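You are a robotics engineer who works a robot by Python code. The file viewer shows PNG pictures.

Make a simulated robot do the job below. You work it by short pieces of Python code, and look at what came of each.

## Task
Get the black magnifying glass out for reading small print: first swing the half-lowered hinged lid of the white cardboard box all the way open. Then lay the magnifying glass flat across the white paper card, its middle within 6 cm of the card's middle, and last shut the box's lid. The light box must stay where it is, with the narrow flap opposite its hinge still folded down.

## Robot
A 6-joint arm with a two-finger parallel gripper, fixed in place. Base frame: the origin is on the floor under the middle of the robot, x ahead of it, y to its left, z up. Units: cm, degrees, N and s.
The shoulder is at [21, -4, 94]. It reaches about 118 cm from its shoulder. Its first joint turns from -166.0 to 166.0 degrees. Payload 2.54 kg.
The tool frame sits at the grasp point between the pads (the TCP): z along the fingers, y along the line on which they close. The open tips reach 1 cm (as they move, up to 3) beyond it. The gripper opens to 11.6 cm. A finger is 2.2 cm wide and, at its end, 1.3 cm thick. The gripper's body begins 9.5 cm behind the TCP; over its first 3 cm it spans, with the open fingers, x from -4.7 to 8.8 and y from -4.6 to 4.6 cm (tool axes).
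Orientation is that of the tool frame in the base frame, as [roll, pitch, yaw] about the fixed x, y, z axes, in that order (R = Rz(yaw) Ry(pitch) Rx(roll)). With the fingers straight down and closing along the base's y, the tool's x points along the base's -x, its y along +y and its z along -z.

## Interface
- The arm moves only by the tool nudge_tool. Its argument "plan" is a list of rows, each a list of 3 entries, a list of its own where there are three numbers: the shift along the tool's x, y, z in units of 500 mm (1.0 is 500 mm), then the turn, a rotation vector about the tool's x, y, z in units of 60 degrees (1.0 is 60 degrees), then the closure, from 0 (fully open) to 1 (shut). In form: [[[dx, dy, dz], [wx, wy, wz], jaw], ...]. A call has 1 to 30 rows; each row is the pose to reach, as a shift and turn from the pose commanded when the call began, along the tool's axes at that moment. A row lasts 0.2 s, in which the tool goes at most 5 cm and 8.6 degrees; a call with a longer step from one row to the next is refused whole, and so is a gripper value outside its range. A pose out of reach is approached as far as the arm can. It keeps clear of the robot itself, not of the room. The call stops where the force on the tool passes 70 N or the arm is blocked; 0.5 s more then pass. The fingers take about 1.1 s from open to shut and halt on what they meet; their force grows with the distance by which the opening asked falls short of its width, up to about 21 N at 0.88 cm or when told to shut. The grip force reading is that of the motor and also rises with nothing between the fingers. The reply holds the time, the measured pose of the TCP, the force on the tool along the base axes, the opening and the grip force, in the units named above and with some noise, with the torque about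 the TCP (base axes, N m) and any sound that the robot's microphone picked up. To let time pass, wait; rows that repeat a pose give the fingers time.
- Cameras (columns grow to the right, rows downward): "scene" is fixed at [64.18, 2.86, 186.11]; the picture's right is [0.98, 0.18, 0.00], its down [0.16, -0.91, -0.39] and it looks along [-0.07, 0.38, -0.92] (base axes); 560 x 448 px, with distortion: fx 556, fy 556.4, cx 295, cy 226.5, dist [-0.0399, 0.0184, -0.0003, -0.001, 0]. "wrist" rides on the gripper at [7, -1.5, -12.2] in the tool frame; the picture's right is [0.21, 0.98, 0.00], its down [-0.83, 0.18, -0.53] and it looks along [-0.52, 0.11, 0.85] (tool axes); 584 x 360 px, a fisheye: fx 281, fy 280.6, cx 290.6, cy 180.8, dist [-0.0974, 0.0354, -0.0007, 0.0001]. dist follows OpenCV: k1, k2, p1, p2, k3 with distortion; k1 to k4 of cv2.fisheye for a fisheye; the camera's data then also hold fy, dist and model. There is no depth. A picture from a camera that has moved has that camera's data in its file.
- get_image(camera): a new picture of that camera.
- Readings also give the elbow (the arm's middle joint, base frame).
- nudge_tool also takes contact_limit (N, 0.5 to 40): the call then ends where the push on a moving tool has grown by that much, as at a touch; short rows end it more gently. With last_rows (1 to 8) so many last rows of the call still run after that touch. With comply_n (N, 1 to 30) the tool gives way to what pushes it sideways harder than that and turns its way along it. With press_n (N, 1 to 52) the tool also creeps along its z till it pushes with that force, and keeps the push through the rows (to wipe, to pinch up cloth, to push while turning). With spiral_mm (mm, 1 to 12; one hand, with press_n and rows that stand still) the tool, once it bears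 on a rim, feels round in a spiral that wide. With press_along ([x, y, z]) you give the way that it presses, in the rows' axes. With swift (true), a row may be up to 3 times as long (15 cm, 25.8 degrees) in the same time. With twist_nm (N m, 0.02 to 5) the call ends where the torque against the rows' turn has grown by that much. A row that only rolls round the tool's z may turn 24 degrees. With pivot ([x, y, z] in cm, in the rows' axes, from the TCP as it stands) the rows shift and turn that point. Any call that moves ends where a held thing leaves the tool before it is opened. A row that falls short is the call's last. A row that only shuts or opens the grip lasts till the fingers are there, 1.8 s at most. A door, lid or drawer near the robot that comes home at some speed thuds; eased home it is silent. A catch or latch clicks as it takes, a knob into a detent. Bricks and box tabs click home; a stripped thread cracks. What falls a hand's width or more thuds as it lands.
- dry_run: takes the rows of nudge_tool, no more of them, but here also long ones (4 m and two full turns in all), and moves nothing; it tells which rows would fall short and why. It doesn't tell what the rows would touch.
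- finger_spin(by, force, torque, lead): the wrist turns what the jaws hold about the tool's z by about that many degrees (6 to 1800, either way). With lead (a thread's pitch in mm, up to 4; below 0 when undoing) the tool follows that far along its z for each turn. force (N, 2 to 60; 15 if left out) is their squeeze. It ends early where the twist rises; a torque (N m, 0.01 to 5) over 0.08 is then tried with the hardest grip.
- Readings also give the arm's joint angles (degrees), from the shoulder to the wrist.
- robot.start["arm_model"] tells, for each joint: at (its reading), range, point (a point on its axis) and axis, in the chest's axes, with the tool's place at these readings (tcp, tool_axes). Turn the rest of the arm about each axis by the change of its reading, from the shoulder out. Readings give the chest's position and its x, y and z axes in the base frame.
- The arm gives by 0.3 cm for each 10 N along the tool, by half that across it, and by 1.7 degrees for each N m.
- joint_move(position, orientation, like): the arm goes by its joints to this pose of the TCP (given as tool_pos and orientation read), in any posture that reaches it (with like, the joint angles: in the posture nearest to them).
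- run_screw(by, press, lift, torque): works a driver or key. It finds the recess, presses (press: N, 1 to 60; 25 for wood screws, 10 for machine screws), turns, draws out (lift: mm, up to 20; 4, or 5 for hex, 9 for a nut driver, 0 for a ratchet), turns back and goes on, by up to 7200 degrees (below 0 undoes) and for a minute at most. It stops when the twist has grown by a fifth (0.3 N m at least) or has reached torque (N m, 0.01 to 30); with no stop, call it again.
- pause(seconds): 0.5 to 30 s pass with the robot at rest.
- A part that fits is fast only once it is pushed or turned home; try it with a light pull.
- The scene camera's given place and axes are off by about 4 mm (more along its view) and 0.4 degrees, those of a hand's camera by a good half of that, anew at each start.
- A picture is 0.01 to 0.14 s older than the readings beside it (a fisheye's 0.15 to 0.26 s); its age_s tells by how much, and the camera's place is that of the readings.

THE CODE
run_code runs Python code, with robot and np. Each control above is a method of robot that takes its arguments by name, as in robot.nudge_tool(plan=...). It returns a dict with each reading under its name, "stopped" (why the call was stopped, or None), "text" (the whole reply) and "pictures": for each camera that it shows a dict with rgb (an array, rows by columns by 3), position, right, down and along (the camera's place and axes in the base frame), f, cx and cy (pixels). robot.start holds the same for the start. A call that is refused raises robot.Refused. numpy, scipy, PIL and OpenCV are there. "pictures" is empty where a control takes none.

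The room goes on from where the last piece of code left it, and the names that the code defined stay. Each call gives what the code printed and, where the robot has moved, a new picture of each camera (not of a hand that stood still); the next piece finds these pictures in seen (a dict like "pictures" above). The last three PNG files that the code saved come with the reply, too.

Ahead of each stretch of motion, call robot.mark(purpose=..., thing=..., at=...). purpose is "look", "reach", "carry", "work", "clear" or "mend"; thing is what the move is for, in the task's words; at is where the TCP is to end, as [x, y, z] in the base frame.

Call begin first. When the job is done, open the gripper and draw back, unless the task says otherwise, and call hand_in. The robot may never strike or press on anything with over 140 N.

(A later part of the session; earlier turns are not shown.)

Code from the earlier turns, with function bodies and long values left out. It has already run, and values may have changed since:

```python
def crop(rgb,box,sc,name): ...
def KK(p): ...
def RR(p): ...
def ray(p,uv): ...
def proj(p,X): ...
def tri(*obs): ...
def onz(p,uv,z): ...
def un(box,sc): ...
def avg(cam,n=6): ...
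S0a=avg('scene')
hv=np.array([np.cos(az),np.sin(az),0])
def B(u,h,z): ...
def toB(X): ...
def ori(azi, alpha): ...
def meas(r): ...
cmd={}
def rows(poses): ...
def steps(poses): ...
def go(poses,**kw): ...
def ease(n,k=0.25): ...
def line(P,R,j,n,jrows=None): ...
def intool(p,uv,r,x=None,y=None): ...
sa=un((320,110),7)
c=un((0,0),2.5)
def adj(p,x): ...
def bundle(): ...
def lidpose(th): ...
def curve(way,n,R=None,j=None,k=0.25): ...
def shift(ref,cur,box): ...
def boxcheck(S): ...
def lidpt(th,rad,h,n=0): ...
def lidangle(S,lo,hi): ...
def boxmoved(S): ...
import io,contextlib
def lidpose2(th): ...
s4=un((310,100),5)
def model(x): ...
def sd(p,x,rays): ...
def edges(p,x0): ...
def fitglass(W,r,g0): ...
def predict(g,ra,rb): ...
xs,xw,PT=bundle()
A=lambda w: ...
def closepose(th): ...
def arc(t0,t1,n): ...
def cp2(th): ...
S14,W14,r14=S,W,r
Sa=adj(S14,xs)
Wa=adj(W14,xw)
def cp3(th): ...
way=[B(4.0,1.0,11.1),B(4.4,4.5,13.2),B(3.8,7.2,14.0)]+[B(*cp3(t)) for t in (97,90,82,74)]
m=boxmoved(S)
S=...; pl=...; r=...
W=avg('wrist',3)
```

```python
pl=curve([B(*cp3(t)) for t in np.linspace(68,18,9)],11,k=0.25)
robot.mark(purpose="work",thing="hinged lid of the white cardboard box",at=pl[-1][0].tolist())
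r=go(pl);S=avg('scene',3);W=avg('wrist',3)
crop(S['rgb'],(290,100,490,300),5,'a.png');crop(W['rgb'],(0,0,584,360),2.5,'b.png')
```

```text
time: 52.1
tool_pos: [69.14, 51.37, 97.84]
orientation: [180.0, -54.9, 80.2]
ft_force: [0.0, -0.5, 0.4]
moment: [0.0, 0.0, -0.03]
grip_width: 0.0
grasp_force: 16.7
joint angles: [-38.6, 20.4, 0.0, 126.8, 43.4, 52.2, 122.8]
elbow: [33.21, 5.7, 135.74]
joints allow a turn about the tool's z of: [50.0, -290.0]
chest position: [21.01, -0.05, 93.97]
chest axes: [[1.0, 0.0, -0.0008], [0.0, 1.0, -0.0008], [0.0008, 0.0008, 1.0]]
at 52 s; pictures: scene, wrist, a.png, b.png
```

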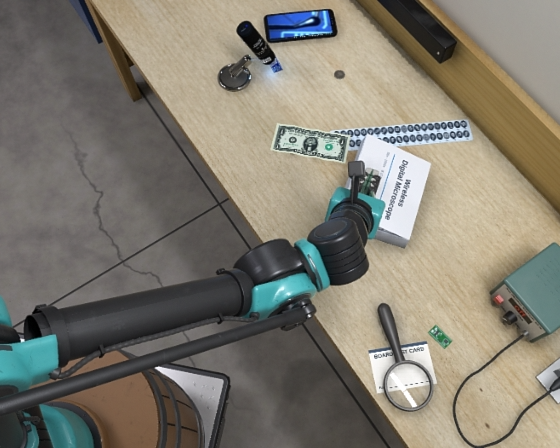

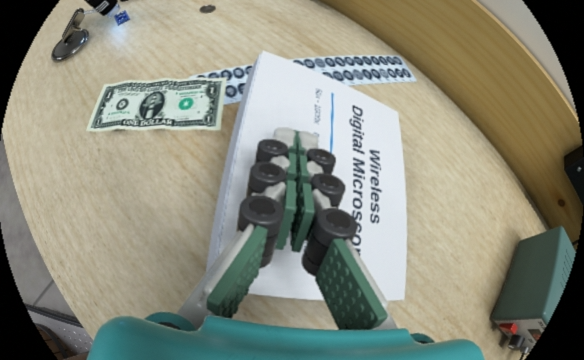

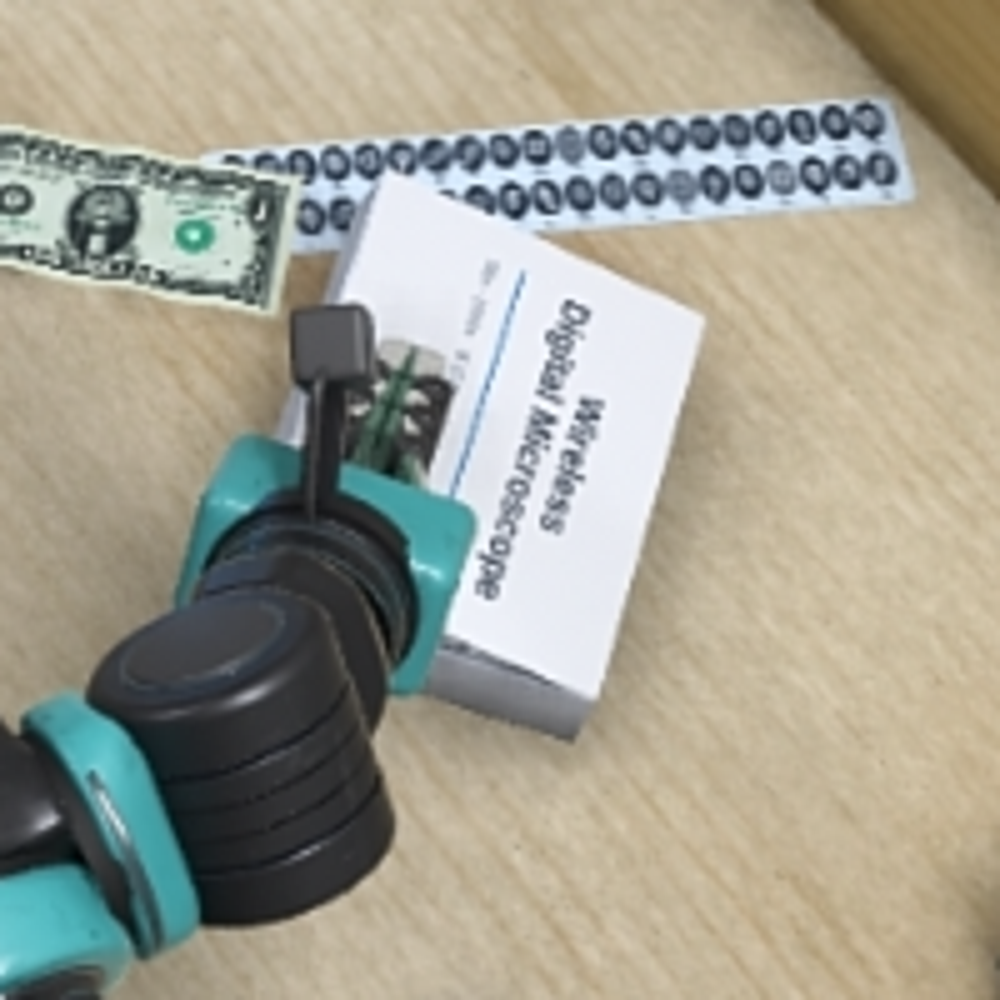

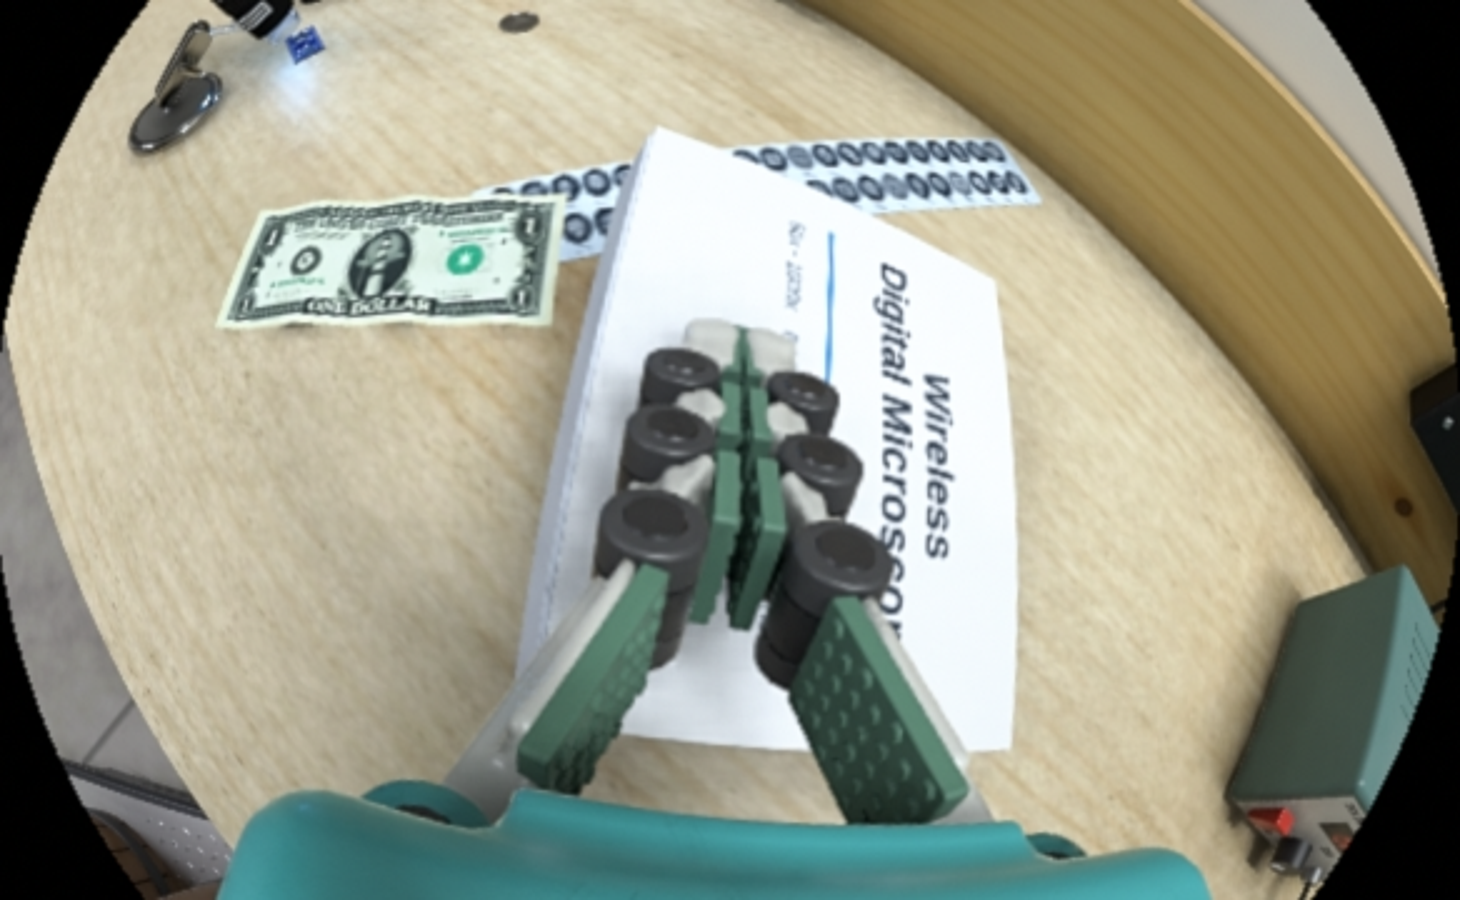

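```python
s5=un((290,100),5)
X,e=tri((adj(S,xs),s5(386,168)),(adj(W,xw),c(658,127)));Y,e2=tri((adj(S,xs),s5(708,320)),(adj(W,xw),c(995,281)));print(toB(X),toB(Y),np.linalg.norm(X-Y))
pl=[(B(*cp3(t)),cmd['R'],1) for t in (16,13.8,11.8,10,8,6,4.3,3,2,1,0.2,-0.6,-1.3,-2,-2.7,-3.4)]
robot.mark(purpose="work",thing="hinged lid of the white cardboard box",at=B(*cp3(0)).tolist())
r=go(pl,contact_limit=3);print(toB(meas(r)[0]))
S=avg('scene',3);W=avg('wrist',3)
crop(S['rgb'],(290,100,490,300),5,'a.png');crop(W['rgb'],(0,0,584,360),2.5,'b.png')
```

```text
[-13.98  17.4    3.41] [-0.6  17.61 -0.15] 13.847646974310175
time: 54.5
tool_pos: [68.97, 51.54, 94.87]
orientation: [180.0, -54.9, 80.3]
ft_force: [0.2, -1.1, 2.1]
moment: [0.0, -0.01, -0.04]
grip_width: 0.0
grasp_force: 14.5
joint angles: [-38.9, 22.7, 0.0, 131.1, 43.2, 51.9, 123.1]
elbow: [34.38, 6.86, 135.06]
joints allow a turn about the tool's z of: [50.0, -290.0]
chest position: [21.01, -0.06, 93.97]
chest axes: [[1.0, 0.0, -0.0008], [0.0, 1.0, -0.0008], [0.0008, 0.0008, 1.0]]
heard: thud
stopped in row 10: the force on the tool changed by as much as was asked; the commanded pose now lies on the row's line, as far along as the tool got
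[-10.8    6.77   2.57]
at 55 s; pictures: scene, wrist, a.png, b.png
```

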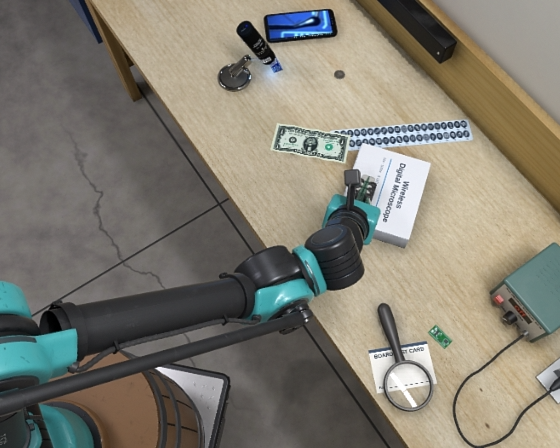

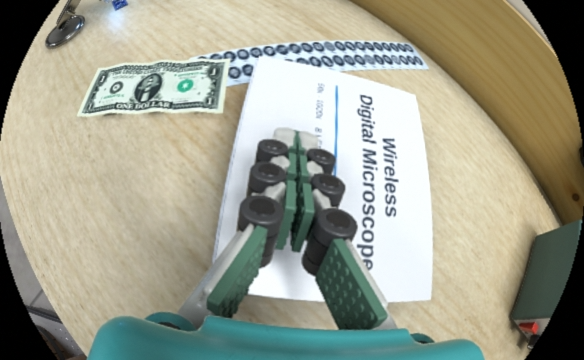

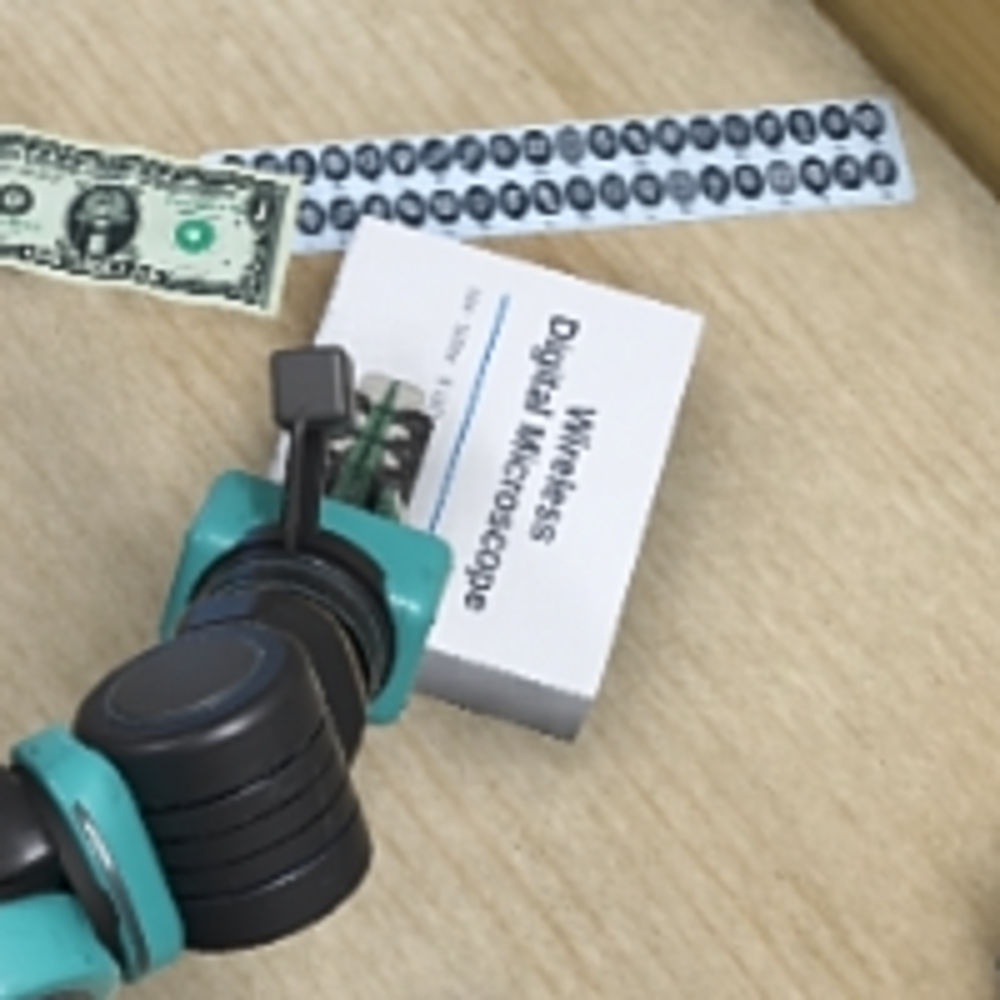

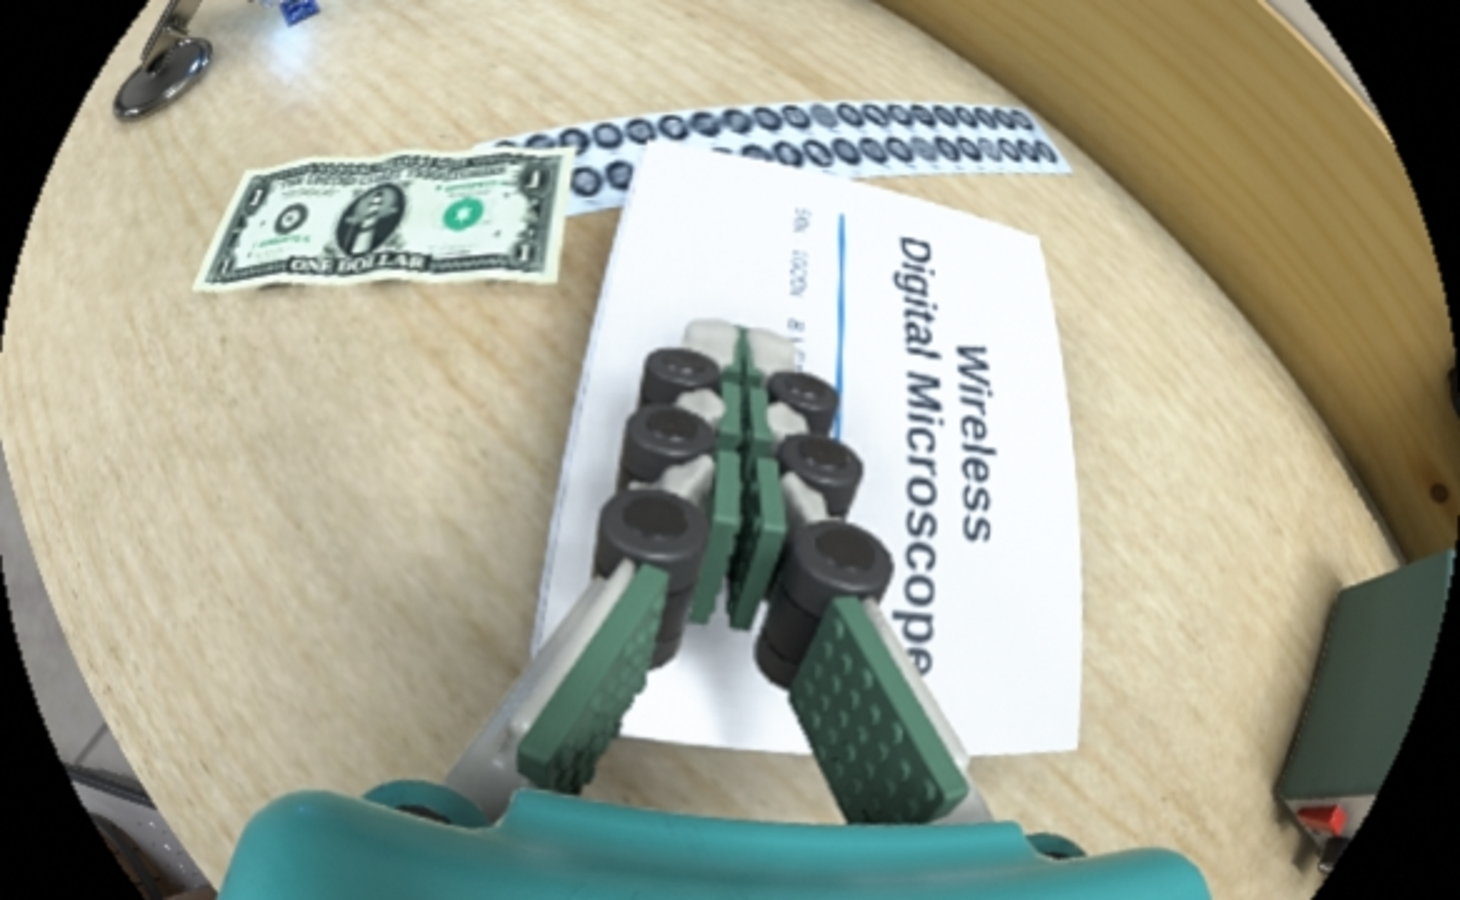

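```python
X,e=tri((adj(S,xs),s5(363,219)),(adj(W,xw),c(650,142)));Y,e2=tri((adj(S,xs),s5(705,318)),(adj(W,xw),c(1039,238)));ang=np.degrees(np.arcsin((X-Y)[2]/np.linalg.norm(X-Y)));print(toB(X),toB(Y),ang)
if abs(ang)<3:
    Pe=B(-25,-7,16)
    pl=curve([cmd['P']+[0,0,2.0]-0.5*hv,B(-14,2,9),Pe],10,k=0.3)
    pl=[(P,R,float(np.interp(i,[1,7],[1,0]))) for i,(P,R,j) in enumerate(pl)];print(steps(pl))
    robot.mark(purpose="clear",thing="hinged lid of the white cardboard box",at=Pe.tolist())
    r=go(pl);S=avg('scene');W=avg('wrist')
    crop(S['rgb'],(320,120,460,260),7,'a.png');crop(W['rgb'],(0,0,584,360),2.5,'b.png');crop(S['rgb'],(340,290,480,430),7,'c.png')
```

```text
[-14.43  17.07   0.01] [-0.72 17.56 -0.05] 0.26133794201688765
(np.float64(3.8157408405424333), np.float64(0.0))
time: 56.9
tool_pos: [52.58, 40.37, 108.41]
orientation: [179.8, -55.2, 80.3]
ft_force: [-0.4, -0.5, 0.3]
moment: [-0.02, 0.0, 0.01]
grip_width: 11.59
grasp_force: 0.0
joint angles: [-41.3, -12.2, 0.0, 112.3, 42.0, 50.1, 125.3]
elbow: [13.73, -10.26, 137.45]
joints allow a turn about the tool's z of: [40.0, -290.0]
chest position: [20.99, -0.11, 93.98]
chest axes: [[1.0, 0.0, -0.0006], [0.0, 1.0, -0.0002], [0.0006, 0.0002, 1.0]]
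at 57 s; pictures: scene, wrist, a.png, b.png, c.png
```

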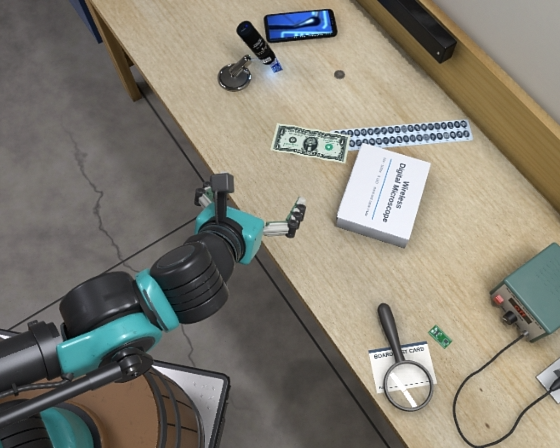

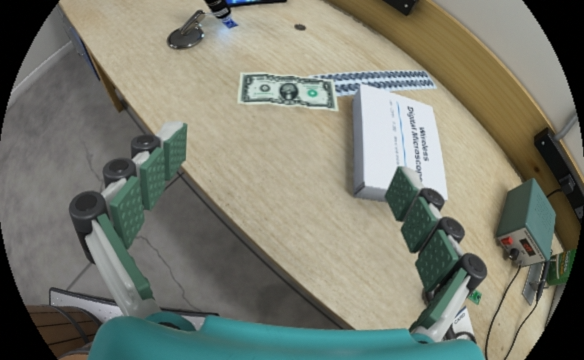

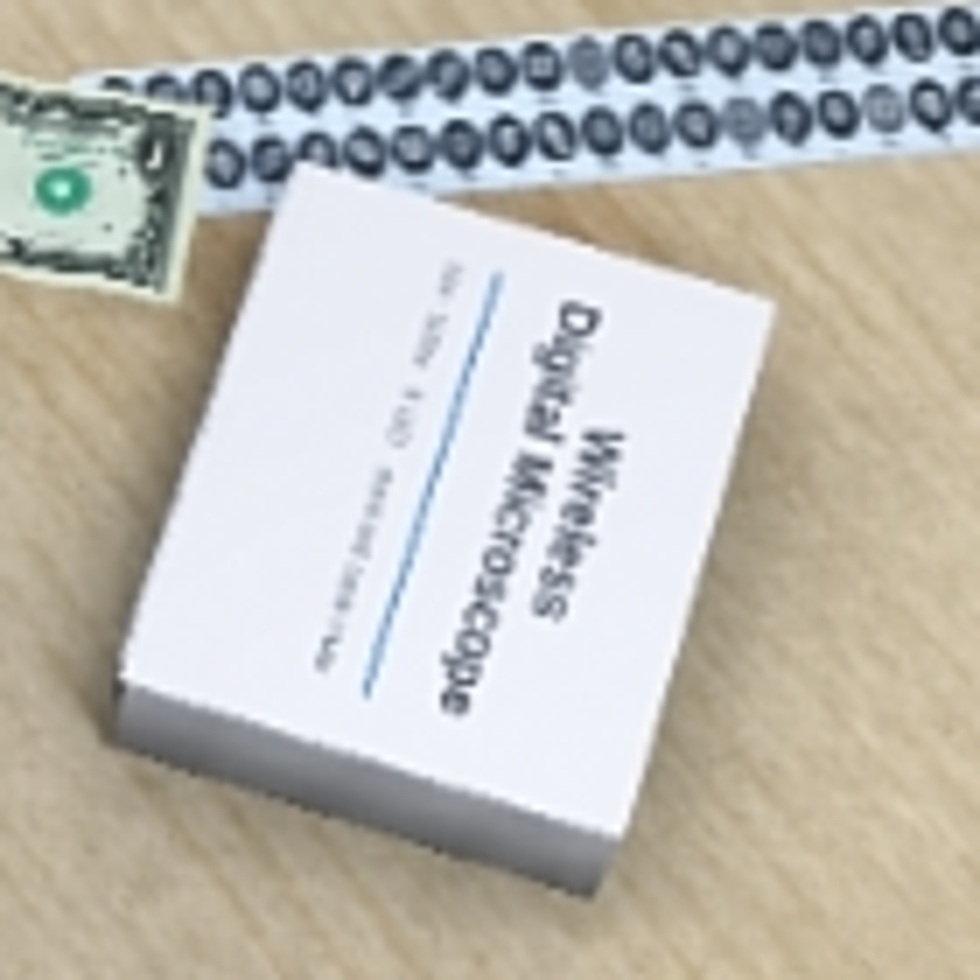

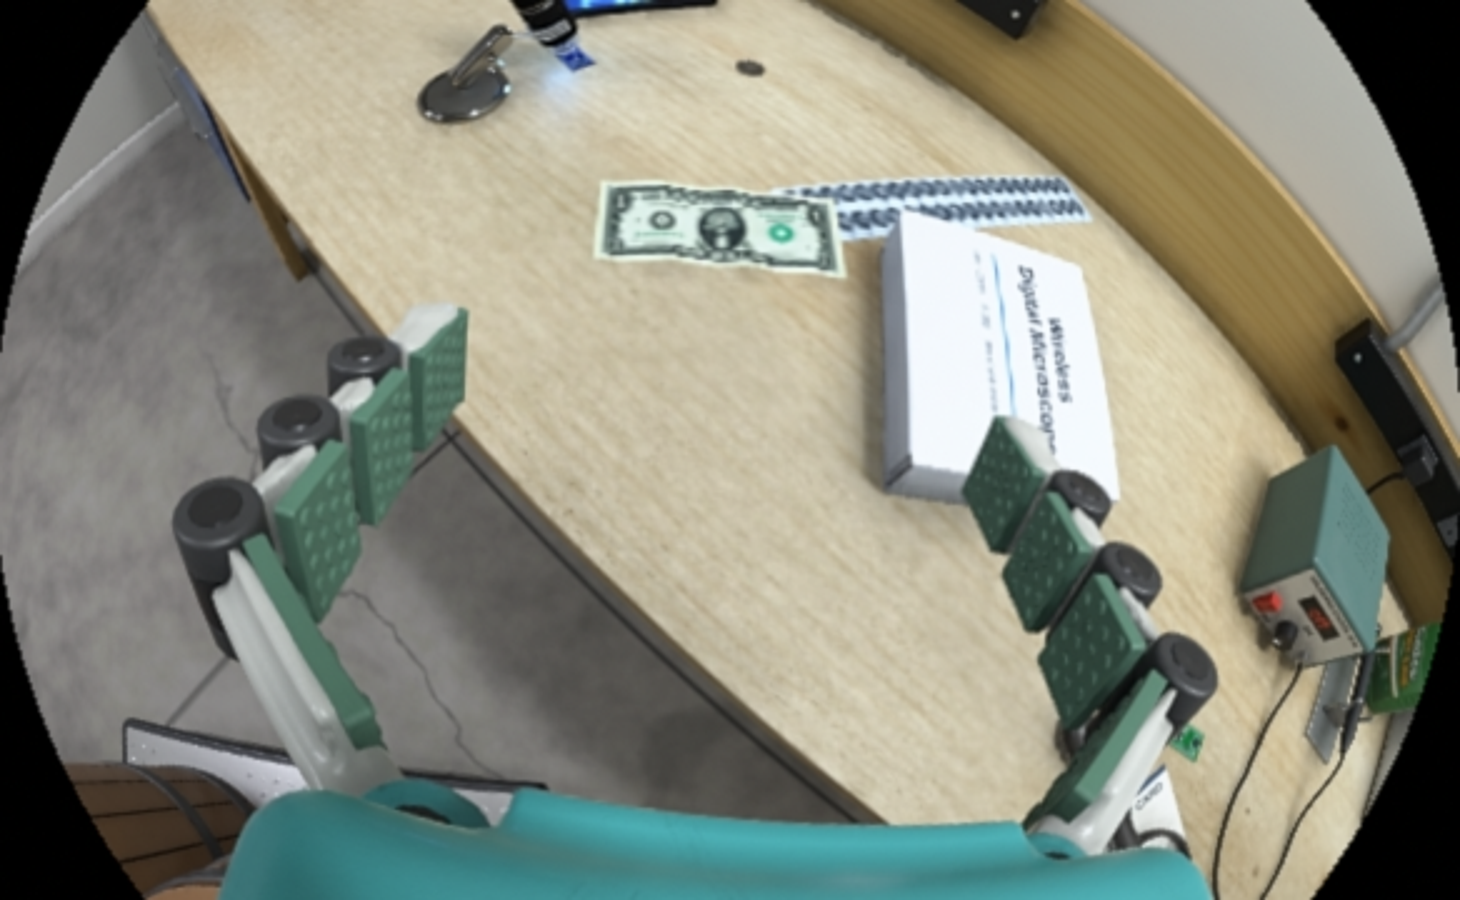

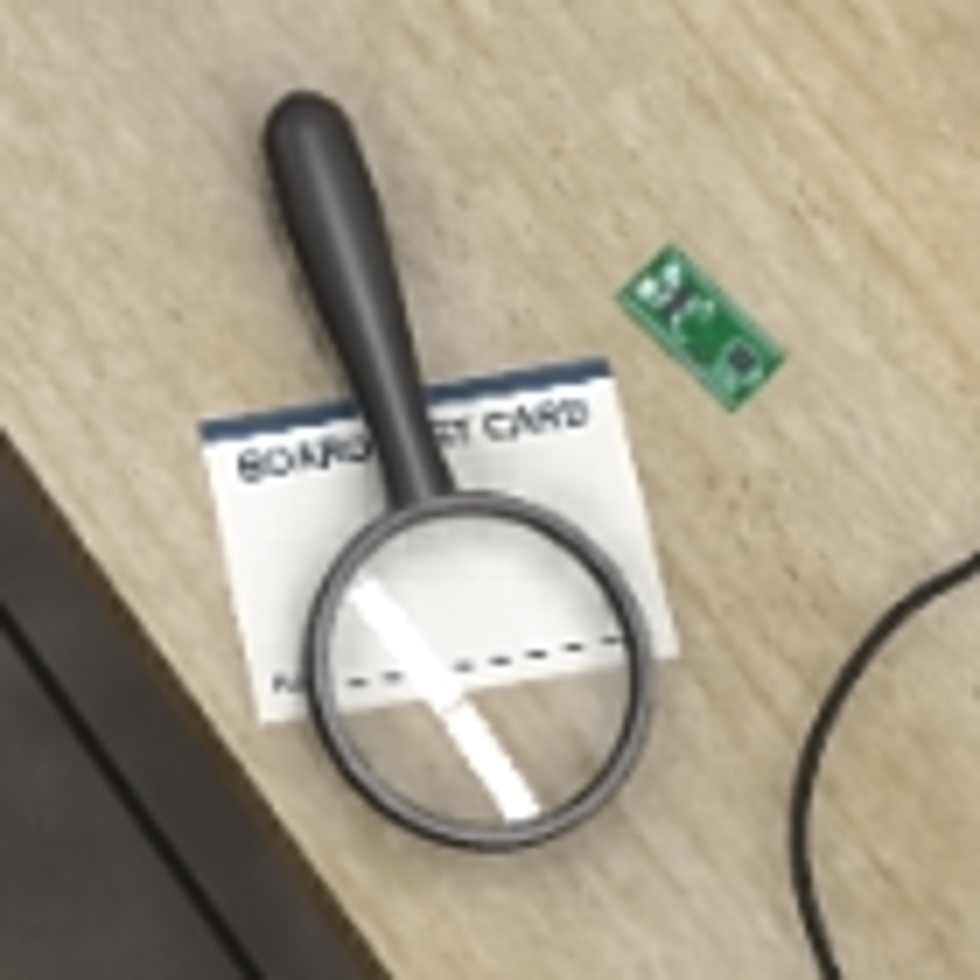

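```python
Sa=adj(S,xs);f1=un((320,120),7);f2=un((340,290),7)
e1=onz(Sa,f2(297,90),89);e2=onz(Sa,f2(535,843),88.7);cm=np.mean([onz(Sa,f2(*q),88.15) for q in ((196,424),(606,356),(680,657),(260,724))],0)
print('glass middle to card middle',np.linalg.norm(((e1+e2)/2-cm)[:2]))
o=[onz(Sa,sa(*q),92.25) for q in ((135,770),(797,405))];n=[onz(Sa,f1(*q),92.3) for q in ((125,680),(778,303))]
print('box shift',np.mean(n,0)-np.mean(o,0),[np.degrees(np.arctan2(*(k[1]-k[0])[1::-1])) for k in (o,n)])
crop(np.clip(np.abs(S['rgb'].astype(int)-S0a['rgb'].astype(int))*3,0,255),(0,0,560,448),2,'a.png')
```

```text
glass middle to card middle 2.026688411830231
box shift [-0.48  0.69  0.05] [np.float64(41.16926634079803), np.float64(42.38959447045179)]
at 57 s; pictures: a.png
```

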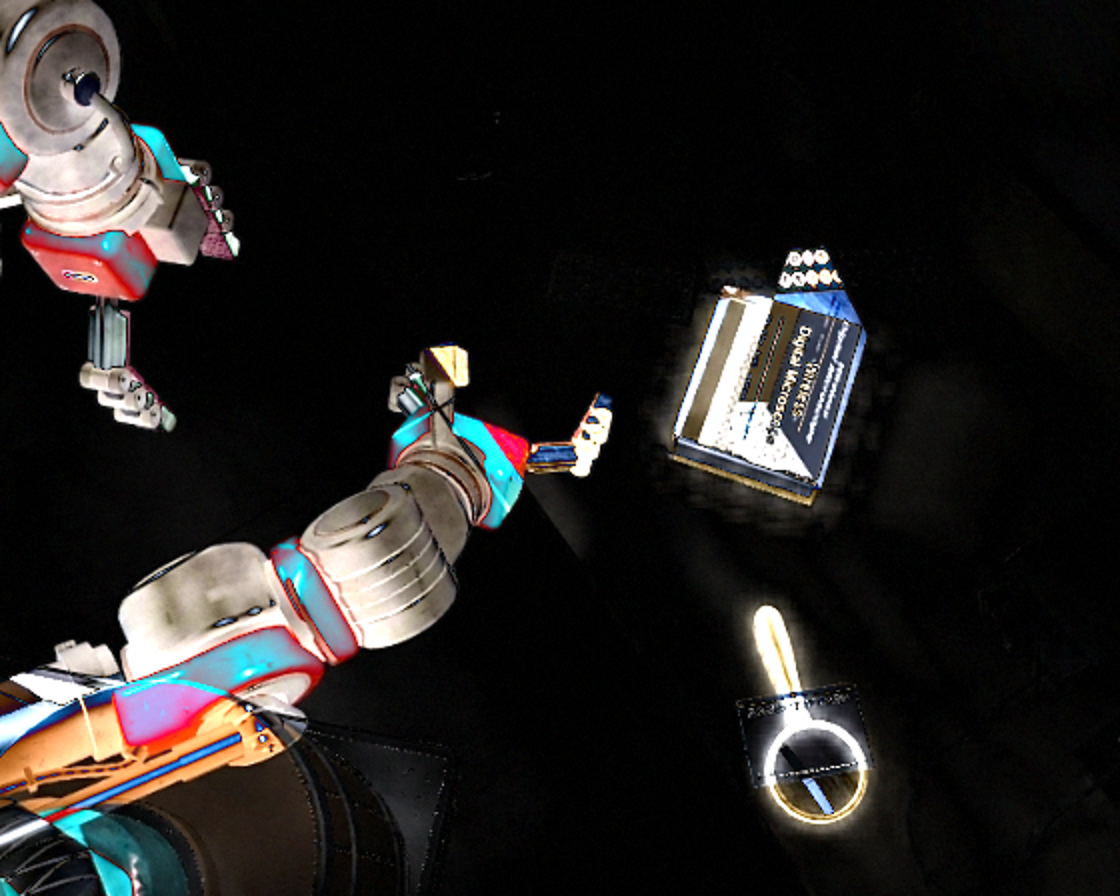

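Request:
hand_in()

```text
Handed in.
```

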